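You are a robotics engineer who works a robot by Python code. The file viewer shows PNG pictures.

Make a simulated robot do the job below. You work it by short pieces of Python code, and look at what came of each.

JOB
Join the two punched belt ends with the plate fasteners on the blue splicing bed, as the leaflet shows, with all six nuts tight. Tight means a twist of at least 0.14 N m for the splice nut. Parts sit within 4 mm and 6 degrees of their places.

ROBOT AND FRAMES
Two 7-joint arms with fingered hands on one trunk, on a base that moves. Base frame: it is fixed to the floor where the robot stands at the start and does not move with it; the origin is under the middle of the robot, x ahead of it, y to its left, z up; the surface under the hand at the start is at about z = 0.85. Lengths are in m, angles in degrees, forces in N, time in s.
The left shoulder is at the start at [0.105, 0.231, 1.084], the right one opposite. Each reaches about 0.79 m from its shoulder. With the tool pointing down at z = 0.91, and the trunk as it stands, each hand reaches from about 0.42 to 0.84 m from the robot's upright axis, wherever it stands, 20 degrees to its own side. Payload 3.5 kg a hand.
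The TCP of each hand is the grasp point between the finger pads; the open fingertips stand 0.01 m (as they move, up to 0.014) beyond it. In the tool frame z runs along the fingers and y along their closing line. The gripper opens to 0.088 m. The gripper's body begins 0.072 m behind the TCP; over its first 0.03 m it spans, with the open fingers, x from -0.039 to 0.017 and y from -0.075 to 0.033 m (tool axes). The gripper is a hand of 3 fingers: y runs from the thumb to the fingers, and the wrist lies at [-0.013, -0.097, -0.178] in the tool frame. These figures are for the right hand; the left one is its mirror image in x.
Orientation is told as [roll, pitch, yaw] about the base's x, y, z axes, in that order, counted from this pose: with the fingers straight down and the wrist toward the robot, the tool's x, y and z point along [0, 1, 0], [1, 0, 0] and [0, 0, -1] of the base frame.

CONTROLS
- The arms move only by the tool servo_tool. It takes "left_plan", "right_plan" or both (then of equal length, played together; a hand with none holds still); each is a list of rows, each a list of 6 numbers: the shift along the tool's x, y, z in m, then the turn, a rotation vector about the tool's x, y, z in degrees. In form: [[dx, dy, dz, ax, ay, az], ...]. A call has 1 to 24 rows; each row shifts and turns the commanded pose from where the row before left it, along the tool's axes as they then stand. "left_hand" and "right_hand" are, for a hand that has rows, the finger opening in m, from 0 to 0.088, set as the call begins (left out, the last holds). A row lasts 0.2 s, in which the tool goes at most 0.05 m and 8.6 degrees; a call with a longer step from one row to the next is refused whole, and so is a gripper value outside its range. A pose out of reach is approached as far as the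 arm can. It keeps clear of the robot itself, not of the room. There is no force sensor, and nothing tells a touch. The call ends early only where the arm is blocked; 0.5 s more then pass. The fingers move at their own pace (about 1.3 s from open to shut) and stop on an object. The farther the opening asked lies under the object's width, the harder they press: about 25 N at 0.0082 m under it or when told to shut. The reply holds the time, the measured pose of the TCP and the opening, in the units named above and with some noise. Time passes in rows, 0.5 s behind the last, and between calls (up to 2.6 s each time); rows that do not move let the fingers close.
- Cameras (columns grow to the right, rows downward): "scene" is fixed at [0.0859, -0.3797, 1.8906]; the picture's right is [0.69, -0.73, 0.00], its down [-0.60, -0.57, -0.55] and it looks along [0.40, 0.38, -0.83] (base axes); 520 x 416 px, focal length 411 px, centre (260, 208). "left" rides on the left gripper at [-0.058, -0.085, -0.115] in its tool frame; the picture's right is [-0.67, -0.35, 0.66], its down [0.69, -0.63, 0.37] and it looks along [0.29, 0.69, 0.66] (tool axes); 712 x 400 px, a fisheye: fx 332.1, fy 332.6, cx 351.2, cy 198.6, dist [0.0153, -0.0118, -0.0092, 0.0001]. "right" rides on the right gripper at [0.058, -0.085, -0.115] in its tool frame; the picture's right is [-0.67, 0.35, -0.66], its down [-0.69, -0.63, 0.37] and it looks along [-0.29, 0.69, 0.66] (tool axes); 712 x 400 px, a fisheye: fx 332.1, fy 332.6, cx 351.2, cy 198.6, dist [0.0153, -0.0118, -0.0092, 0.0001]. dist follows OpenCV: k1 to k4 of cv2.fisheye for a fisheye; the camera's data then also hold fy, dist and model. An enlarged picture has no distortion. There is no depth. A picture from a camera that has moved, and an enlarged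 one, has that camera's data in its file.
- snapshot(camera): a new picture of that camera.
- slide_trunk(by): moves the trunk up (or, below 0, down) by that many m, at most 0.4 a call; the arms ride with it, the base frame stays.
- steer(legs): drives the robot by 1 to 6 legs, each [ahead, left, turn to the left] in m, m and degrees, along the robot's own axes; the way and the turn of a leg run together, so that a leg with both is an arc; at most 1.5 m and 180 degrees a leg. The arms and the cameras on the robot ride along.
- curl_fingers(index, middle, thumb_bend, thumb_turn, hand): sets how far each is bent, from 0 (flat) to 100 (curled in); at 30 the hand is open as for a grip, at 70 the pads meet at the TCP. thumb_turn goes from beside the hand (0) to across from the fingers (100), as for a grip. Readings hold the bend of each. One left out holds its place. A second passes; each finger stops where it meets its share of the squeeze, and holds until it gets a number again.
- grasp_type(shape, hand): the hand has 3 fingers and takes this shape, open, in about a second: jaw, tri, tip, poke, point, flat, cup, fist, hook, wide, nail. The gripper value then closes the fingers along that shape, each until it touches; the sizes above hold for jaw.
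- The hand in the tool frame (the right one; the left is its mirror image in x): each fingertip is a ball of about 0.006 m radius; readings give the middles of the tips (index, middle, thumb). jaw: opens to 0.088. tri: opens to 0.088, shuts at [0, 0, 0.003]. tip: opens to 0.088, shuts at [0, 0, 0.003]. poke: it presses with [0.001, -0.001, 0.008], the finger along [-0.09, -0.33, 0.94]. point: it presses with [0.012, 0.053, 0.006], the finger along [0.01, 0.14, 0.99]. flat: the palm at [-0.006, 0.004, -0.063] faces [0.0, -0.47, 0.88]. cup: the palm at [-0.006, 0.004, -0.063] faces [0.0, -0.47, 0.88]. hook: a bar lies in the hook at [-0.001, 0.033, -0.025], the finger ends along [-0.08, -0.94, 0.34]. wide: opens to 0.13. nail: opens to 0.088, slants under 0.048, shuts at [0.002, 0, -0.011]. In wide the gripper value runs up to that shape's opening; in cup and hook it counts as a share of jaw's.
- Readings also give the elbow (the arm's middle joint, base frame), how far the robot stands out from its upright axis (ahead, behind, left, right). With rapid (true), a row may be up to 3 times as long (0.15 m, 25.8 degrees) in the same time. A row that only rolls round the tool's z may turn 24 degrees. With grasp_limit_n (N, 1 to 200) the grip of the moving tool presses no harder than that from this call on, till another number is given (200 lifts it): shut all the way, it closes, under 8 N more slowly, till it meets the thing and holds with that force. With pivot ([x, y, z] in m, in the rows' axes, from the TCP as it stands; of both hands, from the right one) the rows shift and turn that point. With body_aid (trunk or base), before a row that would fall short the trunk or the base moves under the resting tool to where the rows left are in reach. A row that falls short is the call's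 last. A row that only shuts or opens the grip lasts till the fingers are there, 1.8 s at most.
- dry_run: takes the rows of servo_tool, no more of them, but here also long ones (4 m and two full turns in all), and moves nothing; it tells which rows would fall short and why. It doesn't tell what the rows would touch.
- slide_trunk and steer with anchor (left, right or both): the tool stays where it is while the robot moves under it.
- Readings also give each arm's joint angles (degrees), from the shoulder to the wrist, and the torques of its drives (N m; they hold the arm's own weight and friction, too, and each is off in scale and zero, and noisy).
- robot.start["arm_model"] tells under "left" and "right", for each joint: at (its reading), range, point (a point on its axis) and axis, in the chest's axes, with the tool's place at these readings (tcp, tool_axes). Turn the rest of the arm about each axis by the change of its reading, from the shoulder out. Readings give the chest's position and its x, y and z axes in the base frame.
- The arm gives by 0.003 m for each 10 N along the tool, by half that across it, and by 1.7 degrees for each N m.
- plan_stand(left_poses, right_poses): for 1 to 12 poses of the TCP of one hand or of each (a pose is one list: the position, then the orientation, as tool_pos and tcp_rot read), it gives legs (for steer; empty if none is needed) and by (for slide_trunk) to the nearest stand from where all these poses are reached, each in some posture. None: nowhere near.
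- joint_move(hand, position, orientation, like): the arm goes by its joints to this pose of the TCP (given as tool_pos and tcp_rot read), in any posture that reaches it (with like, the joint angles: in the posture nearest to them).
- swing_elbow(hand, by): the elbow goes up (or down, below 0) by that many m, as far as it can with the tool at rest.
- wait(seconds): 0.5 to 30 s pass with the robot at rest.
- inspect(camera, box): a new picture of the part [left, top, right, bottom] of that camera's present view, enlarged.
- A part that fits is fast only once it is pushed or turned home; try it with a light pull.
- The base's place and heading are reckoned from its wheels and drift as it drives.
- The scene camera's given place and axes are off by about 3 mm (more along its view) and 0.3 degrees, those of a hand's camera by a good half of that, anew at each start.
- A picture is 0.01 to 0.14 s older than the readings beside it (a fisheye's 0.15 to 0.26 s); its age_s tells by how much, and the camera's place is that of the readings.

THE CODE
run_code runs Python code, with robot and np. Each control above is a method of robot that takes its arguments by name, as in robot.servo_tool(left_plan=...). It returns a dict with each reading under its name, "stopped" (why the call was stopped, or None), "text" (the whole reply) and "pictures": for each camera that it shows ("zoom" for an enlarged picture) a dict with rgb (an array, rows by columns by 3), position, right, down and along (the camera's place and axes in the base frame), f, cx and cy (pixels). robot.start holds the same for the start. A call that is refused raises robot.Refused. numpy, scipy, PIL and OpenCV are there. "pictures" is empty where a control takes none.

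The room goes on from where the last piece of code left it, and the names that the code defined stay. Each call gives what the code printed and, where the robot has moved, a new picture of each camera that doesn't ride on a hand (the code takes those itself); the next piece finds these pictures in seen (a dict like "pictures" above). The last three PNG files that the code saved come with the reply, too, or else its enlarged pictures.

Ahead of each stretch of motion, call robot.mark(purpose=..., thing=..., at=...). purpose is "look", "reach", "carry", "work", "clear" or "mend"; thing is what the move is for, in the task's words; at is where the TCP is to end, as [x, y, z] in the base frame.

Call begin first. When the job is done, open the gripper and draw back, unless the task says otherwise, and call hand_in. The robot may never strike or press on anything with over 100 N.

Request:
begin()

```text
The code runs in /workdir/runs/start0.
clock: 0.0
left_tool_pos: [0.5307, 0.1216, 1.1663]
left_tcp_rot: [-0.1, 0.2, 0.0]
left_finger_gap: 0.0875
left_shape: jaw
left_bend: [30.0, 30.0, 30.0, 97.0]
left_fingertips: [[-0.0058, 0.0481, 0.0023], [0.0095, 0.0497, 0.0038], [-0.0003, -0.0499, 0.0013]]
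left_joint angles: [124.6, 62.2, -63.1, 98.1, 127.4, -120.3, 104.6]
left_joint torques: [14.15, 2.24, 7.6, -3.13, -0.41, 0.02, 0.04]
left_elbow: [0.3282, 0.372, 1.2239]
right_tool_pos: [0.4743, -0.2132, 1.1567]
right_tcp_rot: [0.1, 0.1, 0.0]
right_finger_gap: 0.0873
right_shape: jaw
right_bend: [30.0, 30.0, 30.0, 97.0]
right_fingertips: [[0.0047, 0.049, 0.0022], [-0.0085, 0.0507, 0.0026], [-0.0009, -0.0506, 0.0004]]
right_joint angles: [114.0, 80.5, -49.7, 113.6, 135.7, -125.1, 104.3]
right_joint torques: [8.98, 1.7, 4.17, -2.23, -0.28, -0.08, 0.04]
right_elbow: [0.2719, -0.4555, 1.1947]
trunk travel left (down, up): [-0.15, 0.305]
robot x, y, heading: [0.0011, 0.0008, -0.2]
stands out: [0.595, 0.234, 0.442, 0.525]
chest position: [0.0471, -0.0007, 1.0666]
chest axes: [[0.9694, 0.0001, -0.2456], [0.0, 1.0, 0.0004], [0.2456, -0.0004, 0.9694]]
at 0 s; pictures: scene
```

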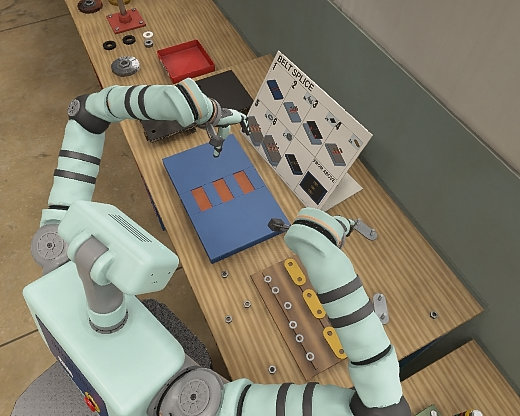

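```python
import numpy as np, cv2
from PIL import Image
print(robot.start.keys())
print(robot.start['arm_model'])
def save(p,name,scale=1):
    im=Image.fromarray(p['rgb'].astype(np.uint8))
    if scale!=1: im=im.resize((int(im.width*scale),int(im.height*scale)),Image.LANCZOS)
    im.save(name)
r=robot.inspect(camera='scene',box=[240,45,380,215]); z=r['pictures']['zoom']; print(z['rgb'].shape,{k:v for k,v in z.items() if k!='rgb'}); save(z,'a.png')
r=robot.snapshot(camera='left'); save(r['pictures']['left'],'b.png',1.5)
r=robot.snapshot(camera='right'); save(r['pictures']['right'],'c.png',1.5)
print({k:v for k,v in r['pictures']['right'].items() if k!='rgb'})
```

```text
dict_keys(['stopped', 'text', 'clock', 'left_tool_pos', 'left_tcp_rot', 'left_finger_gap', 'left_shape', 'left_bend', 'left_fingertips', 'left_joint angles', 'left_joint torques', 'left_elbow', 'right_tool_pos', 'right_tcp_rot', 'right_finger_gap', 'right_shape', 'right_bend', 'right_fingertips', 'right_joint angles', 'right_joint torques', 'right_elbow', 'trunk travel left (down, up)', 'robot x, y, heading', 'stands out', 'chest position', 'chest axes', 'pictures', 'arm_model'])
{'left': {'at': [124.64, 62.25, -63.09, 98.09, 127.38, -120.26, 104.64], 'range': [[-66.0, 170.0], [-23.0, 147.0], [-147.0, 147.0], [2.0, 144.0], [-164.0, 164.0], [-164.0, 164.0], [-172.0, 172.0]], 'point': [[0.0356, 0.1734, 0.0004], [0.0519, 0.2316, 0.0303], [0.1042, 0.282, 0.084], [0.2337, 0.3759, 0.2242], [0.2674, 0.3073, 0.2822], [0.3016, 0.1347, 0.3648], [0.3446, 0.1347, 0.3305]], 'axis': [[0.0011, -0.9555, -0.2952], [-0.5715, -0.2428, 0.7838], [-0.5789, -0.5577, -0.5948], [0.7729, -0.1428, -0.6183], [-0.1759, 0.888, -0.4249], [-0.9138, 0.2184, -0.3424], [-0.7812, 0.0001, 0.6242]], 'slides': [False, False, False, False, False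, False, False], 'tcp': [0.4396, 0.122, 0.2166], 'tool_axes': [[-0.0002, 1.0, -0.0005], [0.9687, 0.0004, 0.2483], [0.2483, -0.0004, -0.9687]]}, 'right': {'at': [114.03, 80.54, -49.68, 113.6, 135.7, -125.06, 104.26], 'range': [[-66.0, 170.0], [-23.0, 147.0], [-147.0, 147.0], [2.0, 144.0], [-164.0, 164.0], [-164.0, 164.0], [-172.0, 172.0]], 'point': [[0.0356, -0.1726, 0.0005], [0.0537, -0.2317, 0.0274], [0.0905, -0.3039, 0.0672], [0.1868, -0.4557, 0.1811], [0.2166, -0.3919, 0.2462], [0.2483, -0.2257, 0.342], [0.2913, -0.2257, 0.3076]], 'axis': [[-0.0013, -0.9552, 0.2959], [0.4106, -0.2703, -0.8709], [0.4079, -0.7997, 0.4405], [-0.8407, -0.1408, 0.5228], [0.1631, 0.8549, 0.4924], [0.9149, 0.2129, 0.3431], [0.781, -0.0005, -0.6245]], 'slides': [False, False, False, False, False, False, False], 'tcp': [0.3863, -0.2131, 0.1937], 'tool_axes': [[0.0005, 1.0, -0.0002], [0.9688, -0.0004, 0.248], [0.2479, -0.0003, -0.9688]]}}
(416, 520, 3) {'position': array([ 0.0859, -0.3797,  1.8906]), 'right': array([ 0.6878, -0.7259,  0.    ]), 'down': array([-0.6039, -0.5722, -0.5548]), 'along': array([ 0.4028,  0.3816, -0.832 ]), 'f': 1005.5, 'cx': 137.6, 'cy': 398.9, 'age_s': 0.038}
{'position': array([ 0.3889, -0.1561,  1.2723]), 'right': array([ 0.3503, -0.6699,  0.6545]), 'down': array([-0.6307, -0.6854, -0.3639]), 'along': array([ 0.6924, -0.2853, -0.6627]), 'f': 332.1, 'cx': 351.2, 'cy': 198.6, 'fy': 332.6, 'dist': array([ 0.0153, -0.0118, -0.0092,  0.0001]), 'model': 'fisheye', 'age_s': 0.162}
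at 0 s; pictures: a.png, b.png, c.png
```

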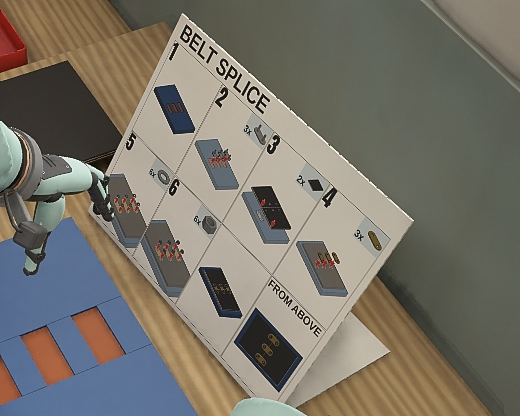

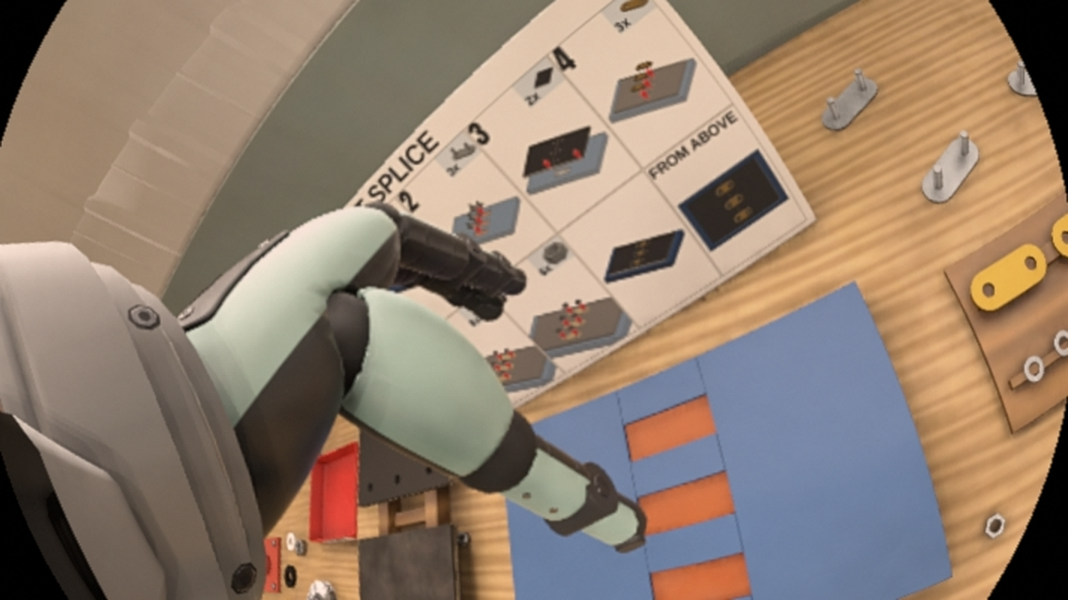

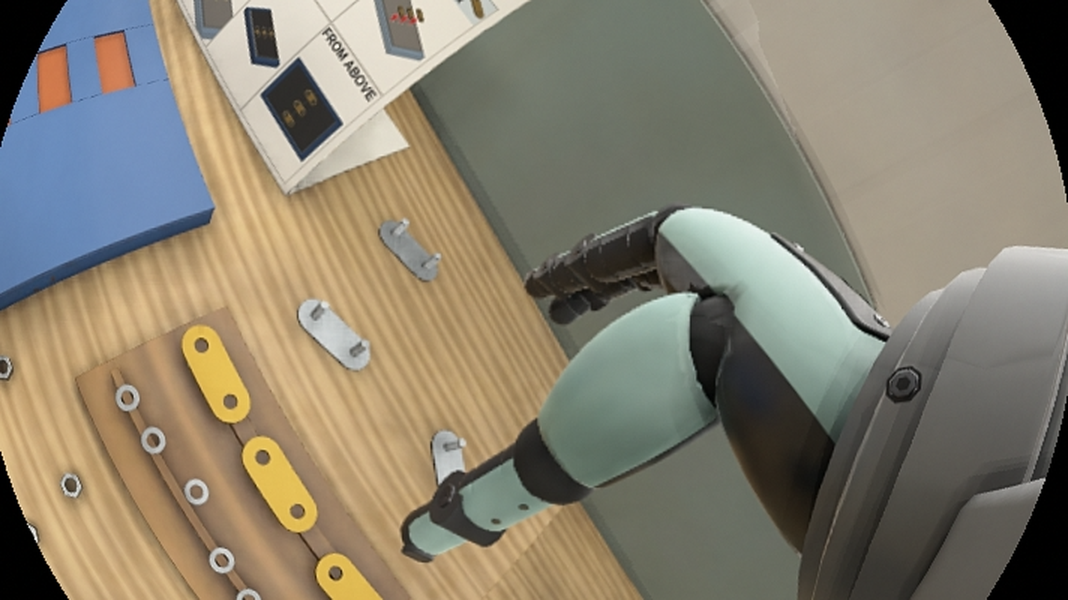

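```python
def zoom(cam,box,name=None,scale=1):
    r=robot.inspect(camera=cam,box=box); z=r['pictures']['zoom']
    if name: save(z,name,scale)
    return z
z=zoom('scene',[250,65,325,135],'a.png',2)
z=zoom('scene',[245,105,320,175],'b.png',2)
z=zoom('scene',[280,110,355,210],'c.png',2)
```

```text
at 0 s; pictures: a.png, b.png, c.png
```

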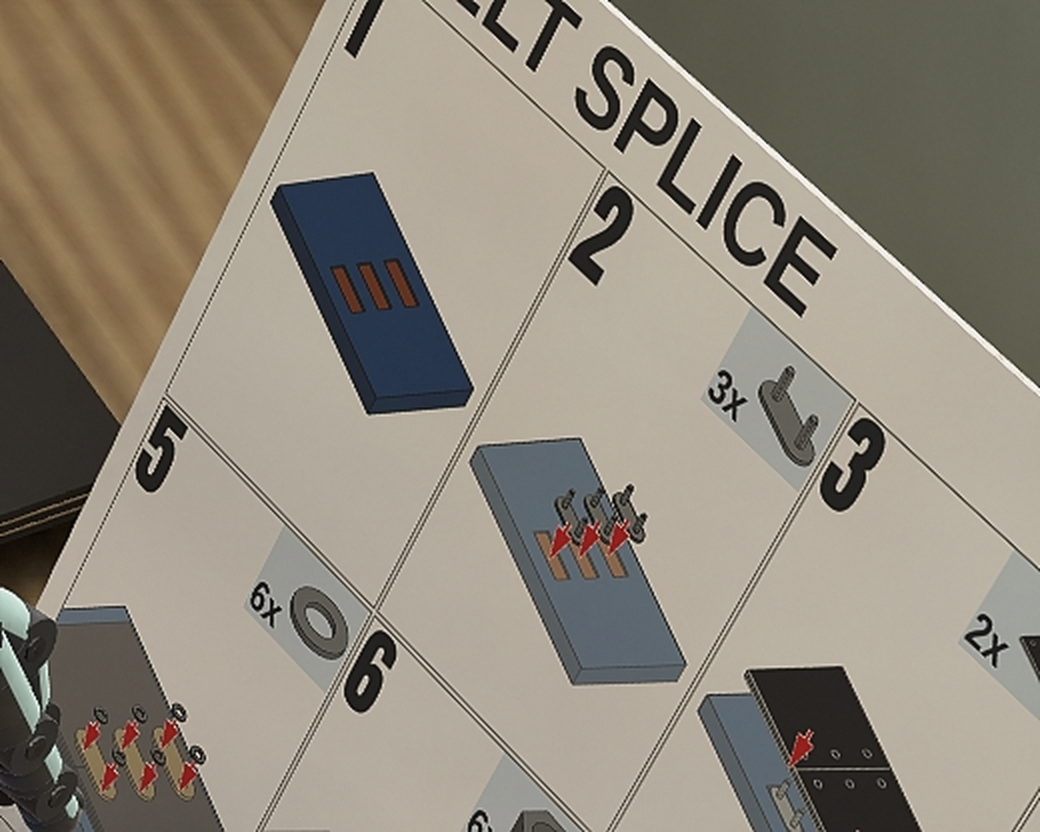

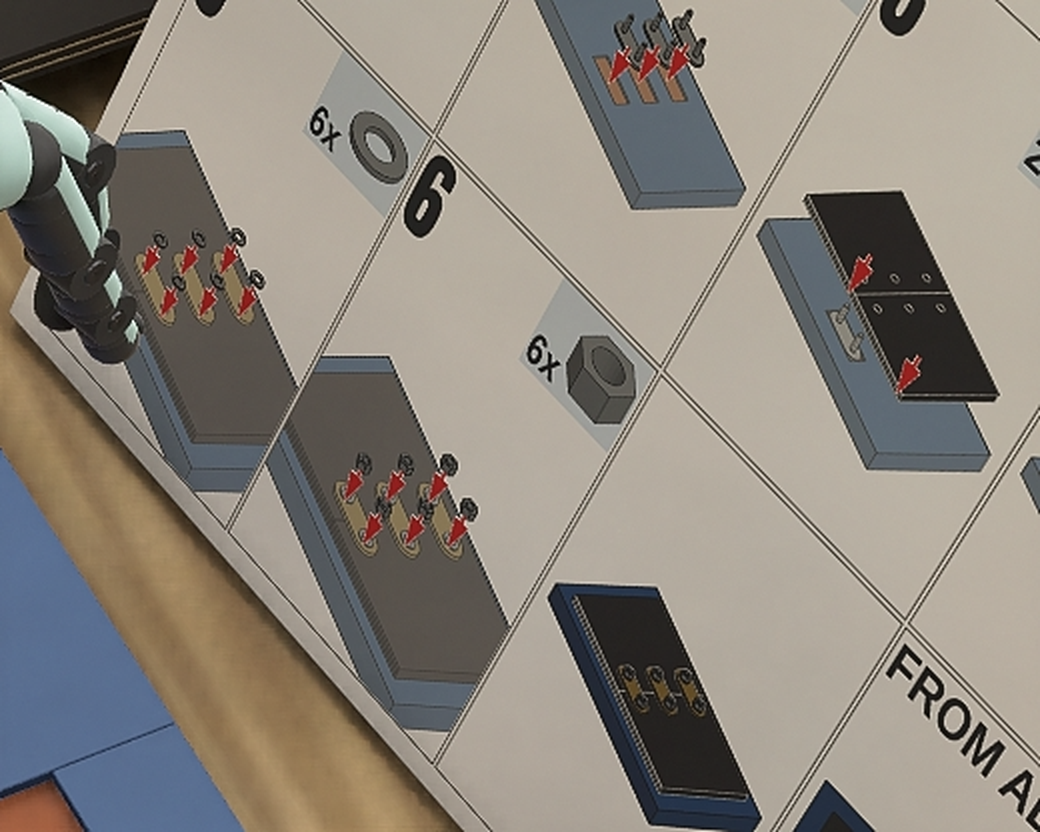

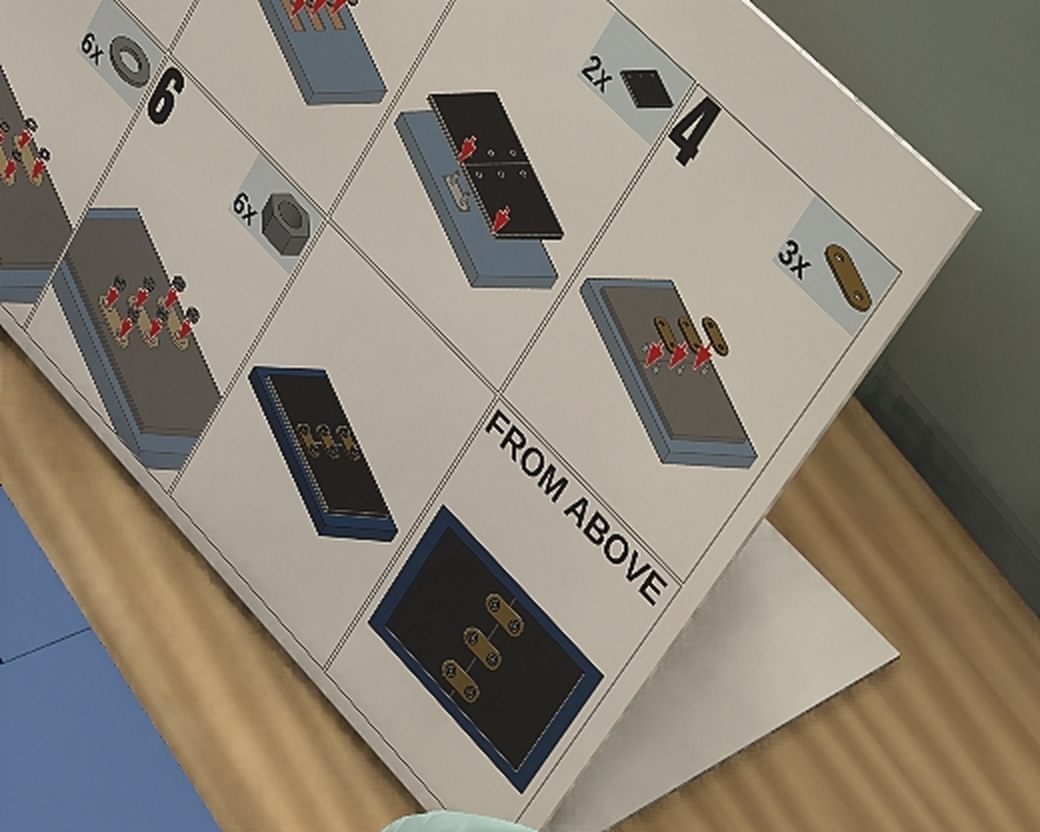

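```python
z=zoom('left',[260,40,420,180],'a.png',1.5)
z=zoom('left',[380,0,540,180],'b.png',1.5)
z=zoom('left',[310,140,470,270],'c.png',1.5)
```

```text
at 0 s; pictures: a.png, b.png, c.png
```

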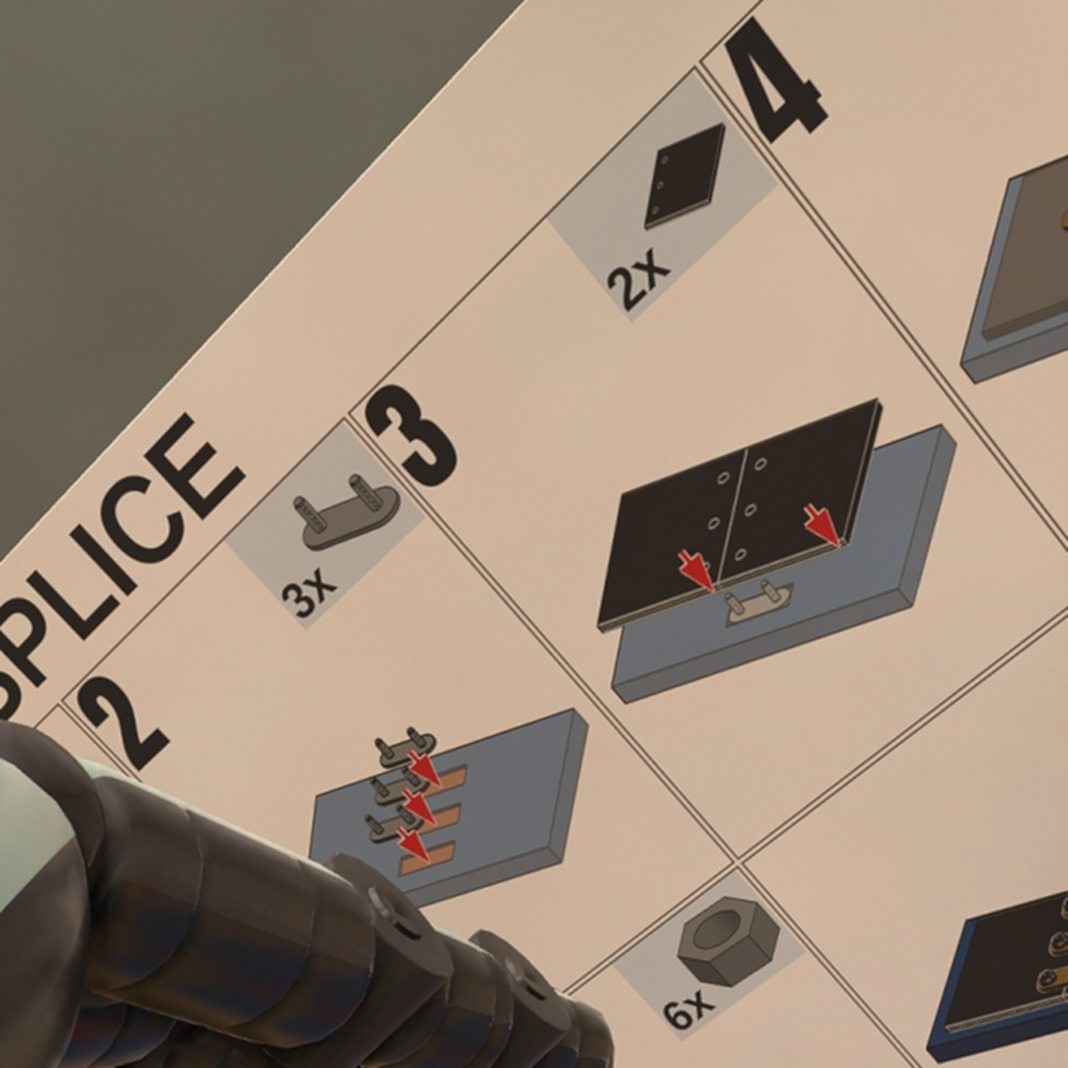

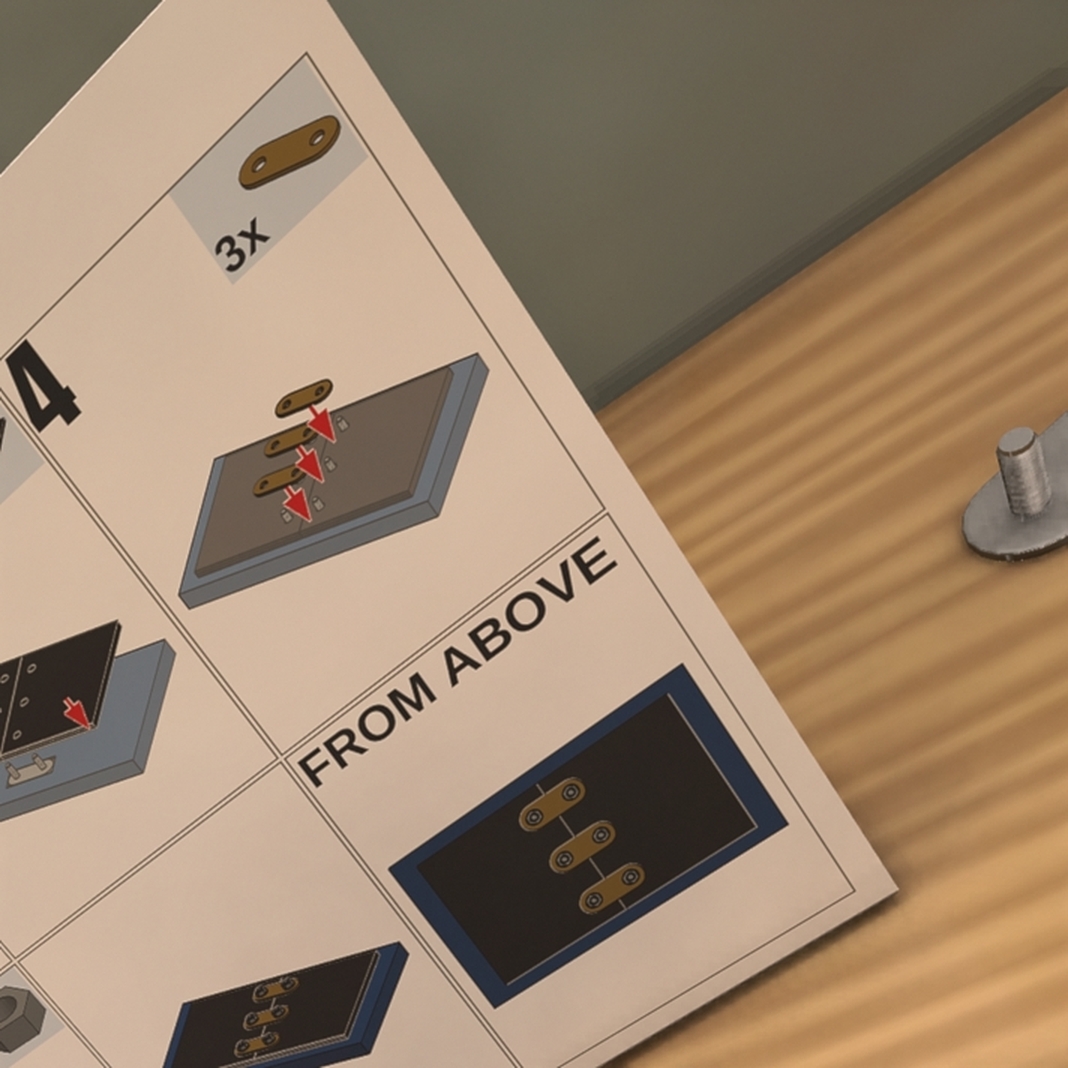

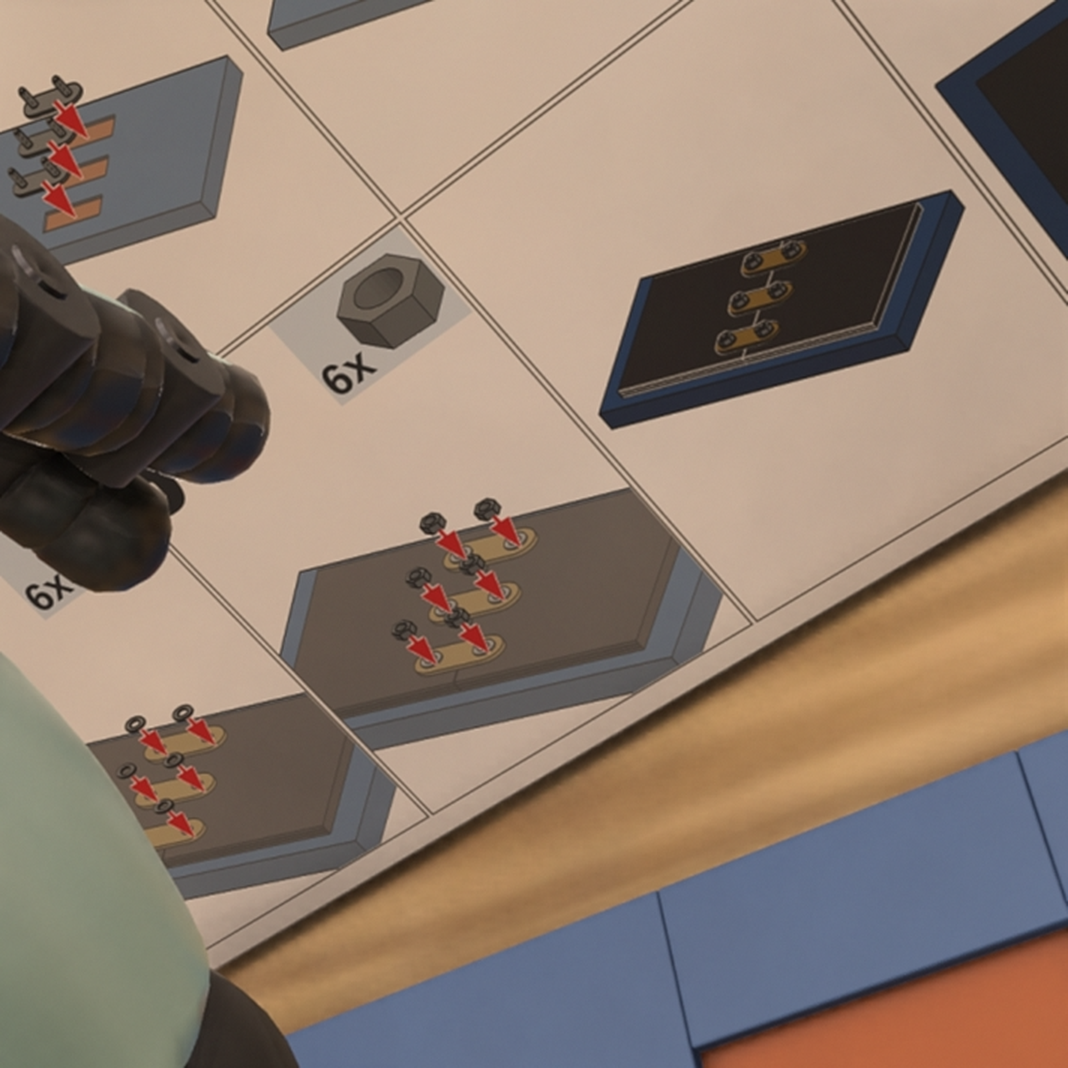

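```python
z=zoom('scene',[110,30,260,160],'a.png',2)
z=zoom('scene',[205,245,365,390],'b.png',2)
z=zoom('scene',[330,200,520,416],'c.png',2)
```

```text
at 0 s; pictures: a.png, b.png, c.png
```

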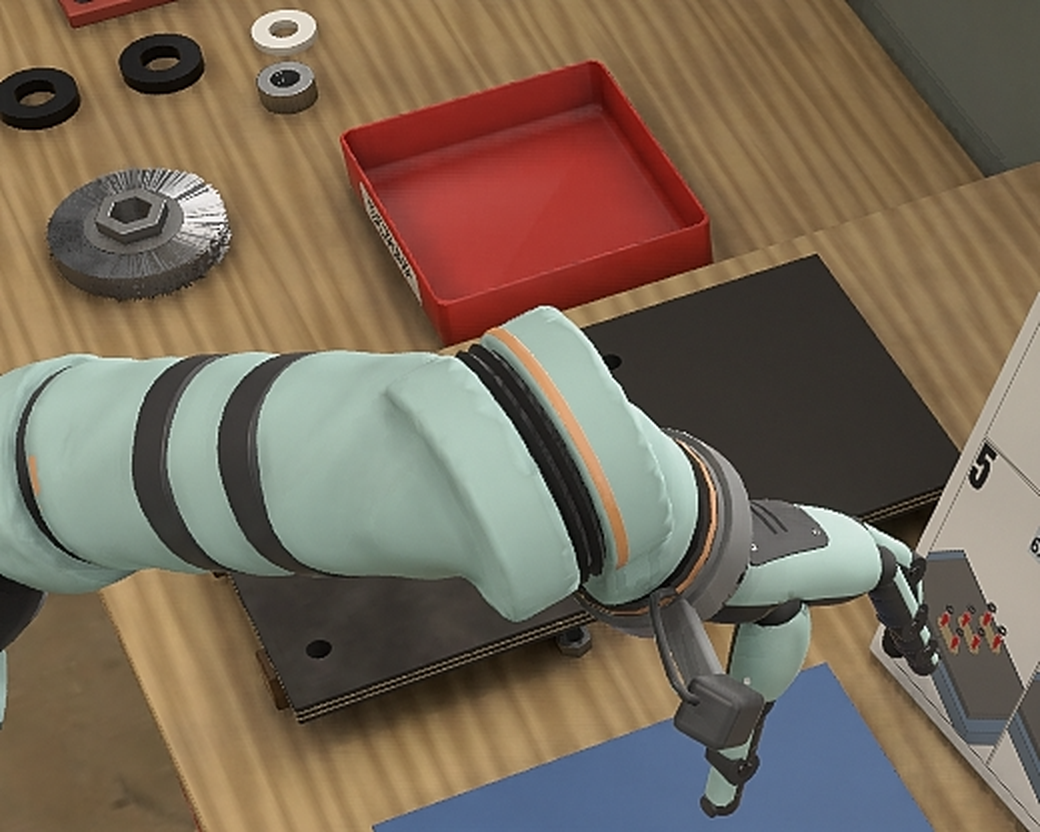

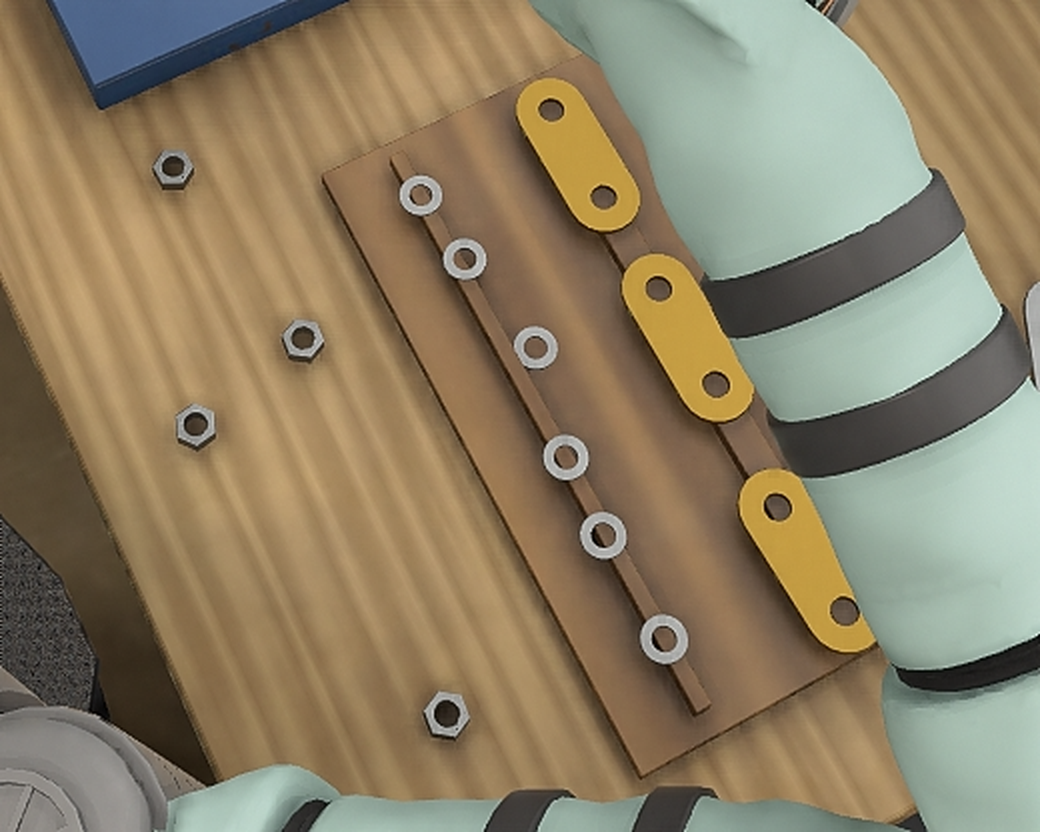

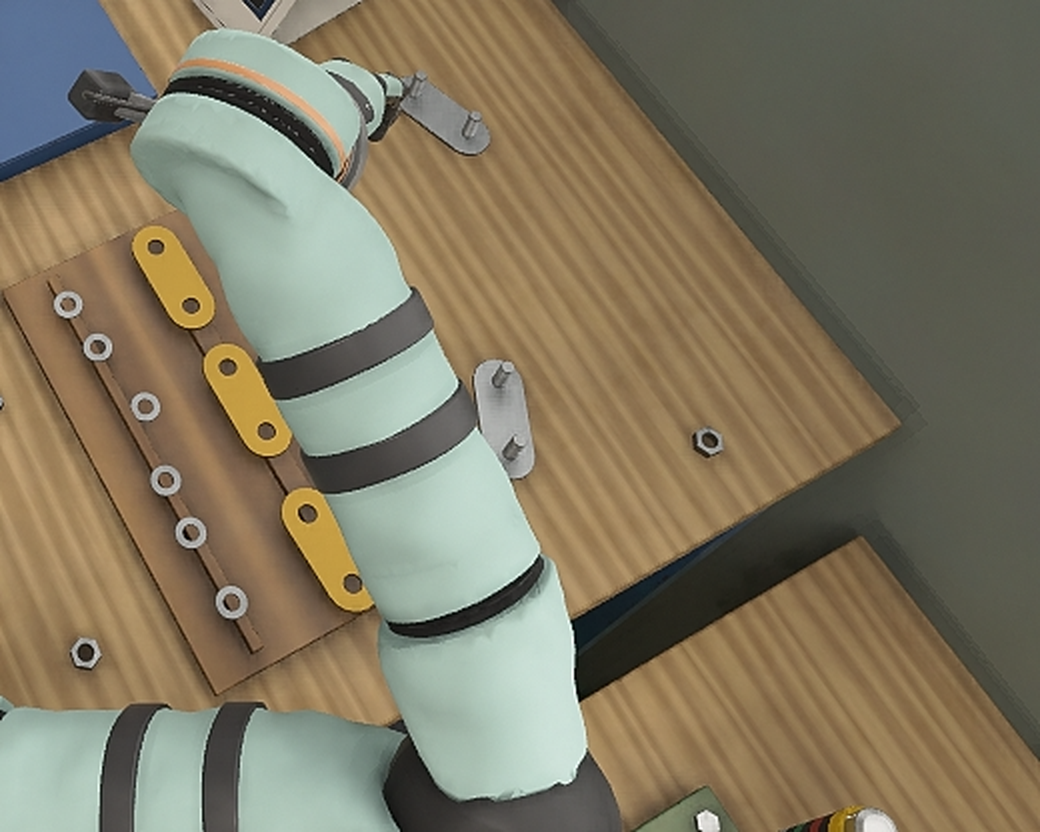

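```python
from scipy.spatial.transform import Rotation as Rot
from scipy.optimize import least_squares
np.set_printoptions(precision=4,suppress=True,linewidth=160)
def camR(p): 
    M=np.array([p['right'],p['down'],p['along']],float).T
    u,s,vt=np.linalg.svd(M); return u@vt
def ray(p,uv):
    u,v=uv
    x=(u-p['cx'])/p['f']; y=(v-p['cy'])/p.get('fy',p['f'])
    if p.get('model')=='fisheye':
        k=p['dist']; td=np.hypot(x,y); t=td
        for _ in range(20):
            t=td/(1+k[0]*t**2+k[1]*t**4+k[2]*t**6+k[3]*t**8)
        d=np.array([np.sin(t)*x/max(td,1e-9),np.sin(t)*y/max(td,1e-9),np.cos(t)])
    else: d=np.array([x,y,1.]); d/=np.linalg.norm(d)
    return np.array(p['position'],float),camR(p)@d
def proj(p,X):
    X=np.asarray(X,float); c=(X-np.array(p['position']))@camR(p)
    if p.get('model')=='fisheye':
        k=p['dist']; r=np.hypot(c[...,0],c[...,1]); t=np.arctan2(r,c[...,2])
        td=t*(1+k[0]*t**2+k[1]*t**4+k[2]*t**6+k[3]*t**8); s=td/np.maximum(r,1e-9)
        x=c[...,0]*s; y=c[...,1]*s
    else: x=c[...,0]/c[...,2]; y=c[...,1]/c[...,2]
    return np.stack([x*p['f']+p['cx'],y*p.get('fy',p['f'])+p['cy']],-1)
def onz(p,uv,z):
    o,d=ray(p,uv); return o+d*(z-o[2])/d[2]
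def tri(obs):
    A=np.zeros((3,3)); b=np.zeros(3); rs=[ray(p,uv) for p,uv in obs]
    for o,d in rs:
        M=np.eye(3)-np.outer(d,d); A+=M; b+=M@o
    X=np.linalg.solve(A,b)
    return X,[np.linalg.norm(np.cross(X-o,d)) for o,d in rs]
def ortho(p,x0,x1,y0,y1,z,res,grid=None):
    # top-down: up = +x, left = +y
    xs=np.arange(x1,x0,-res); ys=np.arange(y1,y0,-res)
    X=np.stack(list(np.meshgrid(xs,ys,indexing='ij'))+[np.full((len(xs),len(ys)),z)],-1)
    uv=proj(p,X).astype(np.float32)
    im=cv2.remap(p['rgb'].astype(np.uint8),uv[...,0],uv[...,1],cv2.INTER_CUBIC)
    if grid:
        im=im.copy()
        for gx in np.arange(np.ceil(x0/grid)*grid,x1,grid):
            r=int(round((x1-gx)/res)); cv2.line(im,(0,r),(12,r),(0,255,0),1); cv2.putText(im,'%.3f'%gx,(14,r+4),0,0.4,(0,255,0),1)
            for gy in np.arange(np.ceil(y0/grid)*grid,y1,grid):
                c=int(round((y1-gy)/res)); cv2.drawMarker(im,(c,r),(0,255,0),cv2.MARKER_CROSS,5,1)
        for gy in np.arange(np.ceil(y0/grid)*grid,y1,grid):
            c=int(round((y1-gy)/res)); cv2.putText(im,'%.3f'%gy,(c-18,12),0,0.4,(0,255,0),1)
    return im
def sv(im,name): Image.fromarray(im).save(name)
S0=robot.snapshot(camera='scene')['pictures']['scene']
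L0=robot.snapshot(camera='left')['pictures']['left']
R0=robot.snapshot(camera='right')['pictures']['right']
for n,p in zip('abc',[S0,L0,R0]): sv(ortho(p,0.2,0.85,-0.6,0.6,0.85,0.001,0.05),n+'.png')
```

```text
at 0 s; pictures: a.png, b.png, c.png
```

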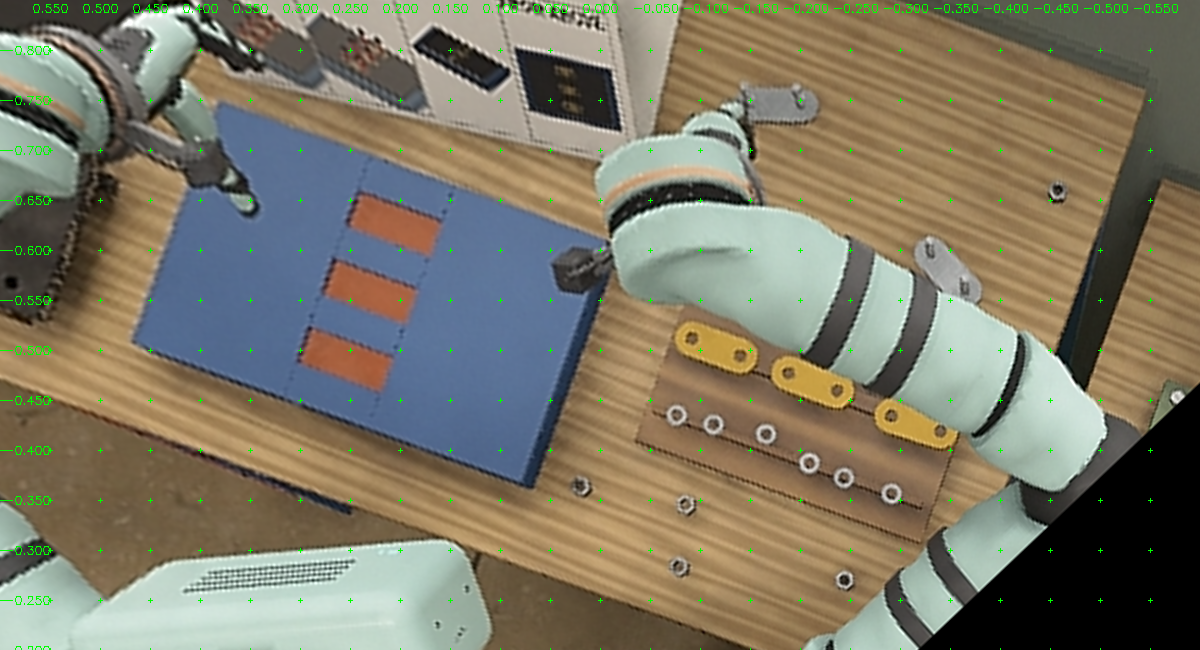

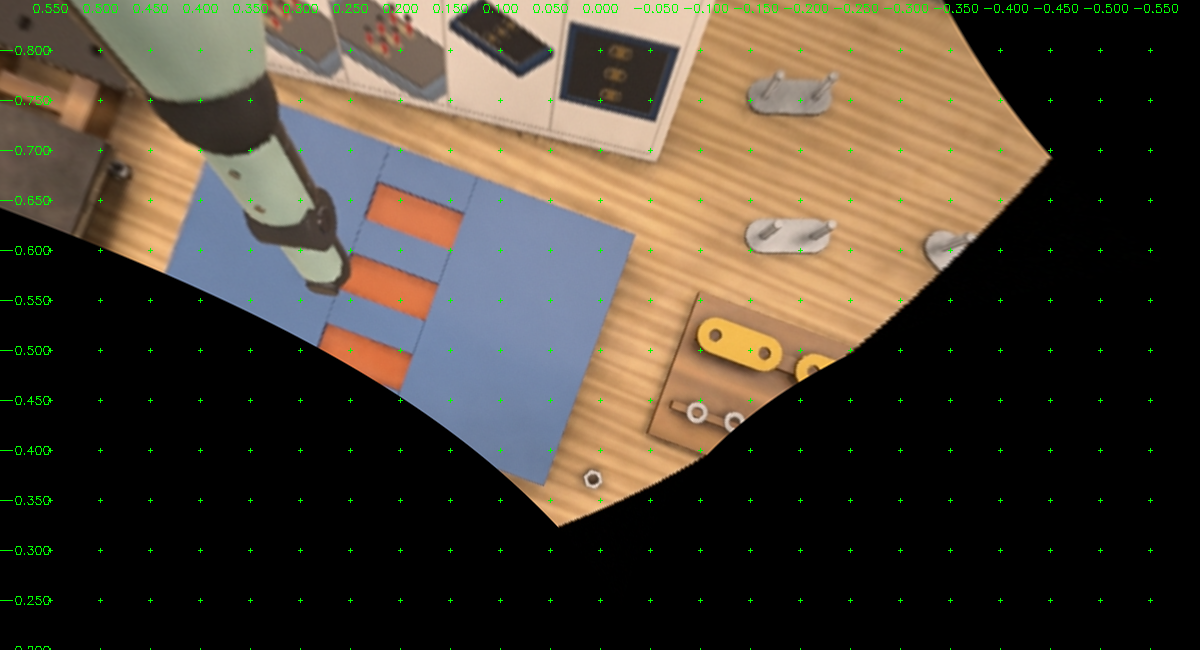

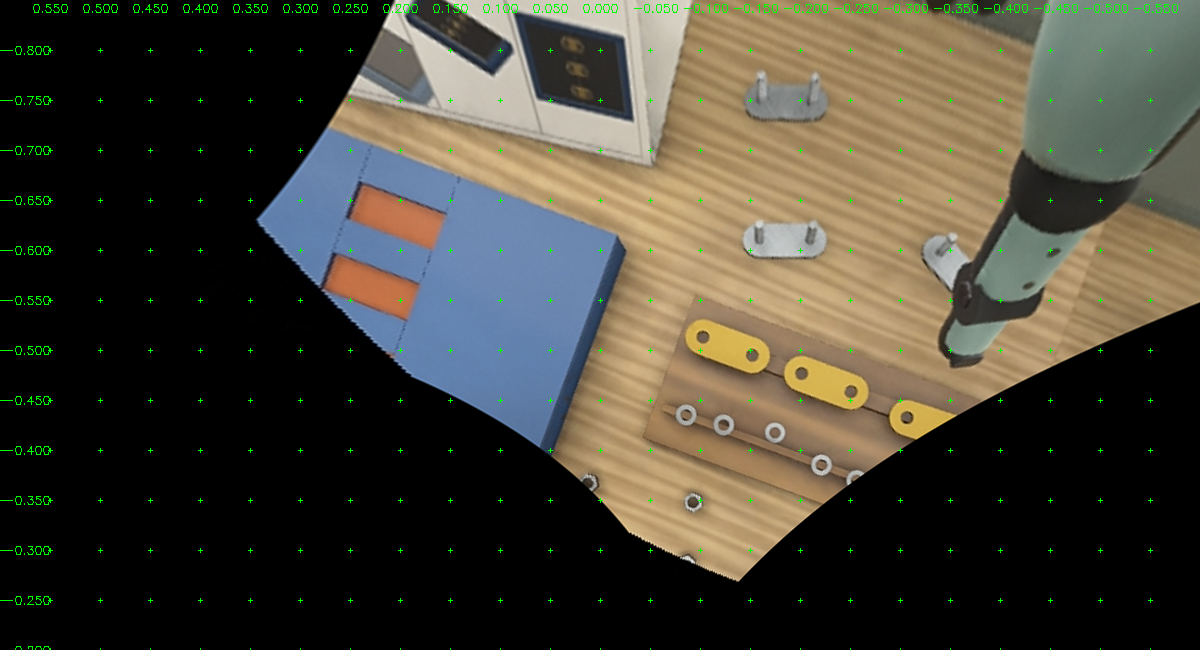

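```python
Z={}
Z['R_wash']=zoom('right',[40,220,200,400],'a.png',1.5)
Z['R_studs']=zoom('right',[180,130,320,270],'b.png',1.5)
Z['L_belt']=zoom('left',[190,260,350,400],'c.png',1.5)
```

```text
at 0 s; pictures: a.png, b.png, c.png
```

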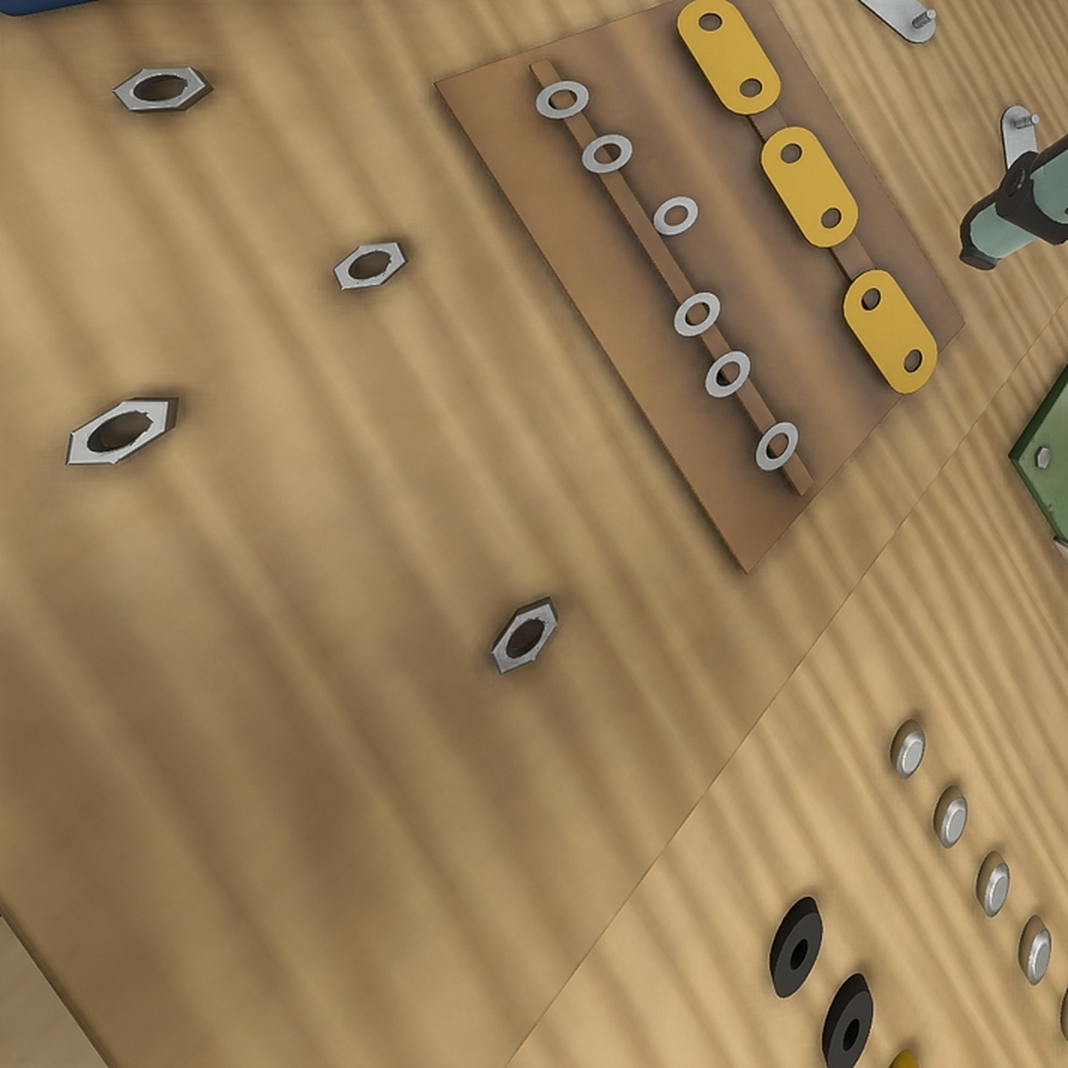

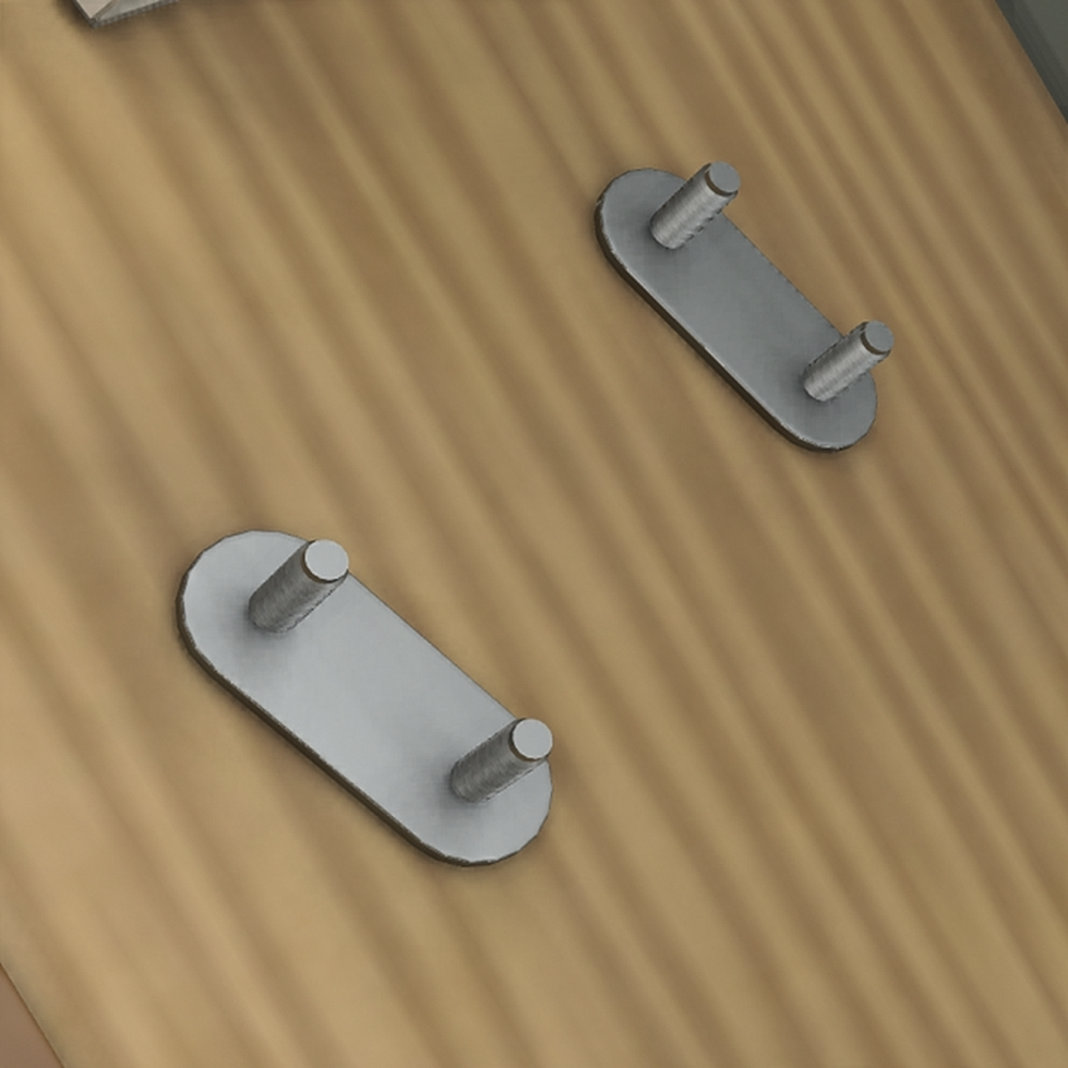

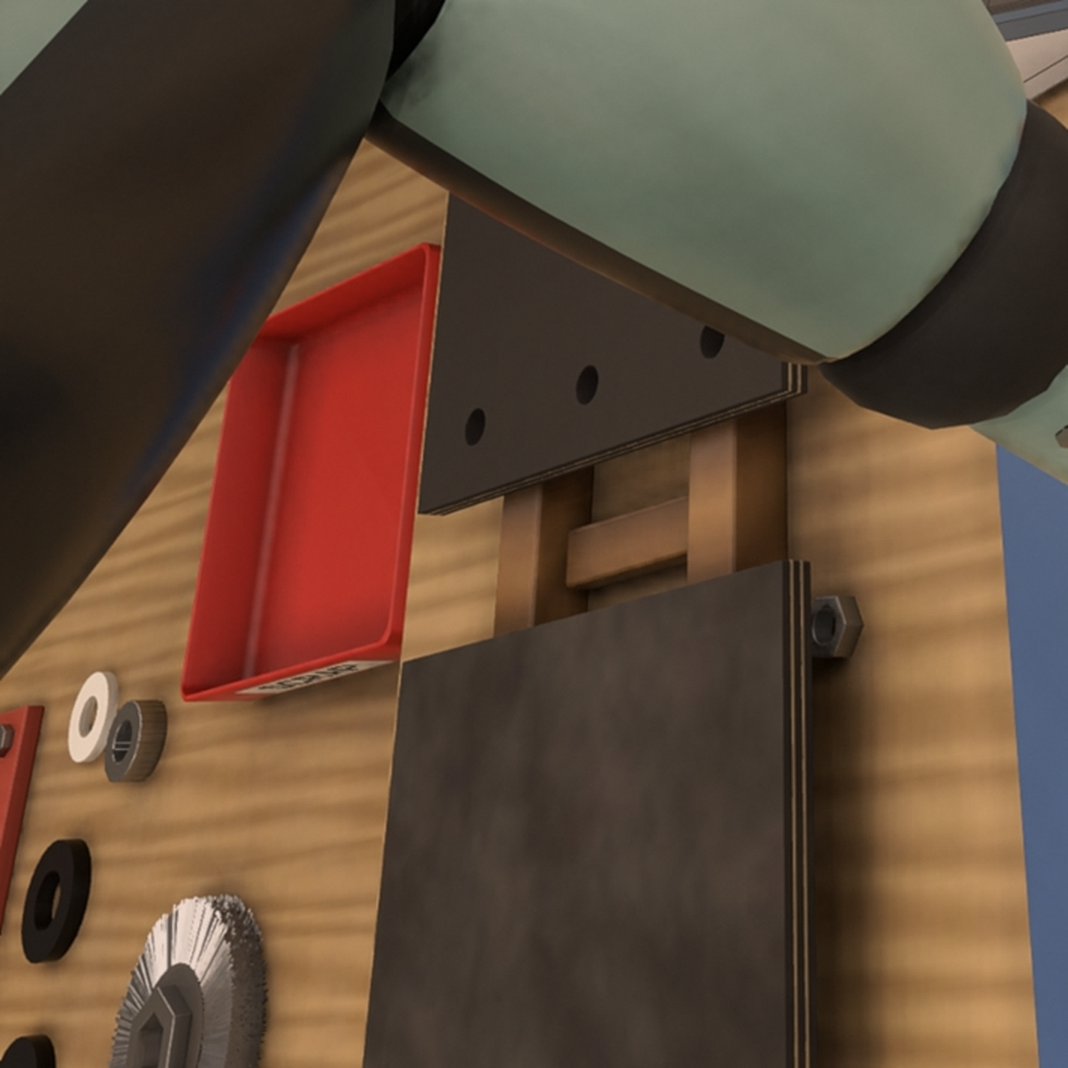

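```python
def look(cam,X,half,base=None,name=None,scale=1):
    p=base if base is not None else robot.snapshot(camera=cam)['pictures'][cam]
    X=np.asarray(X,float); uv=proj(p,X); d=np.linalg.norm(X-p['position'])
    h=half/d*p['f']
    H,W=p['rgb'].shape[:2]
    box=[uv[0]-h,uv[1]-h,uv[0]+h,uv[1]+h]
    box=[int(max(0,round(box[0]))),int(max(0,round(box[1]))),int(min(W,round(box[2]))),int(min(H,round(box[3])))]
    return zoom(cam,box,name,scale)
Z['S_pock']=look('scene',[0.55,0.21,0.88],0.11,S0,'a.png',2)
Z['L_pock']=look('left',[0.57,0.21,0.88],0.11,L0,'b.png',1.5)
Z['R_pock']=look('right',[0.57,0.2,0.88],0.11,R0,'c.png',1.5)
for k in ['S_pock','L_pock','R_pock']: print(k,{a:b for a,b in Z[k].items() if a!='rgb'})
```

```text
S_pock {'position': array([ 0.0859, -0.3797,  1.8906]), 'right': array([ 0.6878, -0.7259,  0.    ]), 'down': array([-0.6039, -0.5722, -0.5548]), 'along': array([ 0.4028,  0.3816, -0.832 ]), 'f': 2374.1, 'cx': 468.0, 'cy': 317.8, 'age_s': 0.038}
L_pock {'position': array([0.4461, 0.0617, 1.2816]), 'right': array([-0.3492, -0.6699, -0.6553]), 'down': array([-0.63  ,  0.6855, -0.365 ]), 'along': array([ 0.6937,  0.2853, -0.6613]), 'f': 1103.7, 'cx': -39.6, 'cy': -158.2, 'age_s': 0.182}
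R_pock {'position': array([ 0.3889, -0.1561,  1.2723]), 'right': array([ 0.3503, -0.6699,  0.6545]), 'down': array([-0.6307, -0.6854, -0.3639]), 'along': array([ 0.6924, -0.2853, -0.6627]), 'f': 392.5, 'cx': 841.7, 'cy': 841.7, 'age_s': 0.162}
at 0 s; pictures: a.png, b.png, c.png
```

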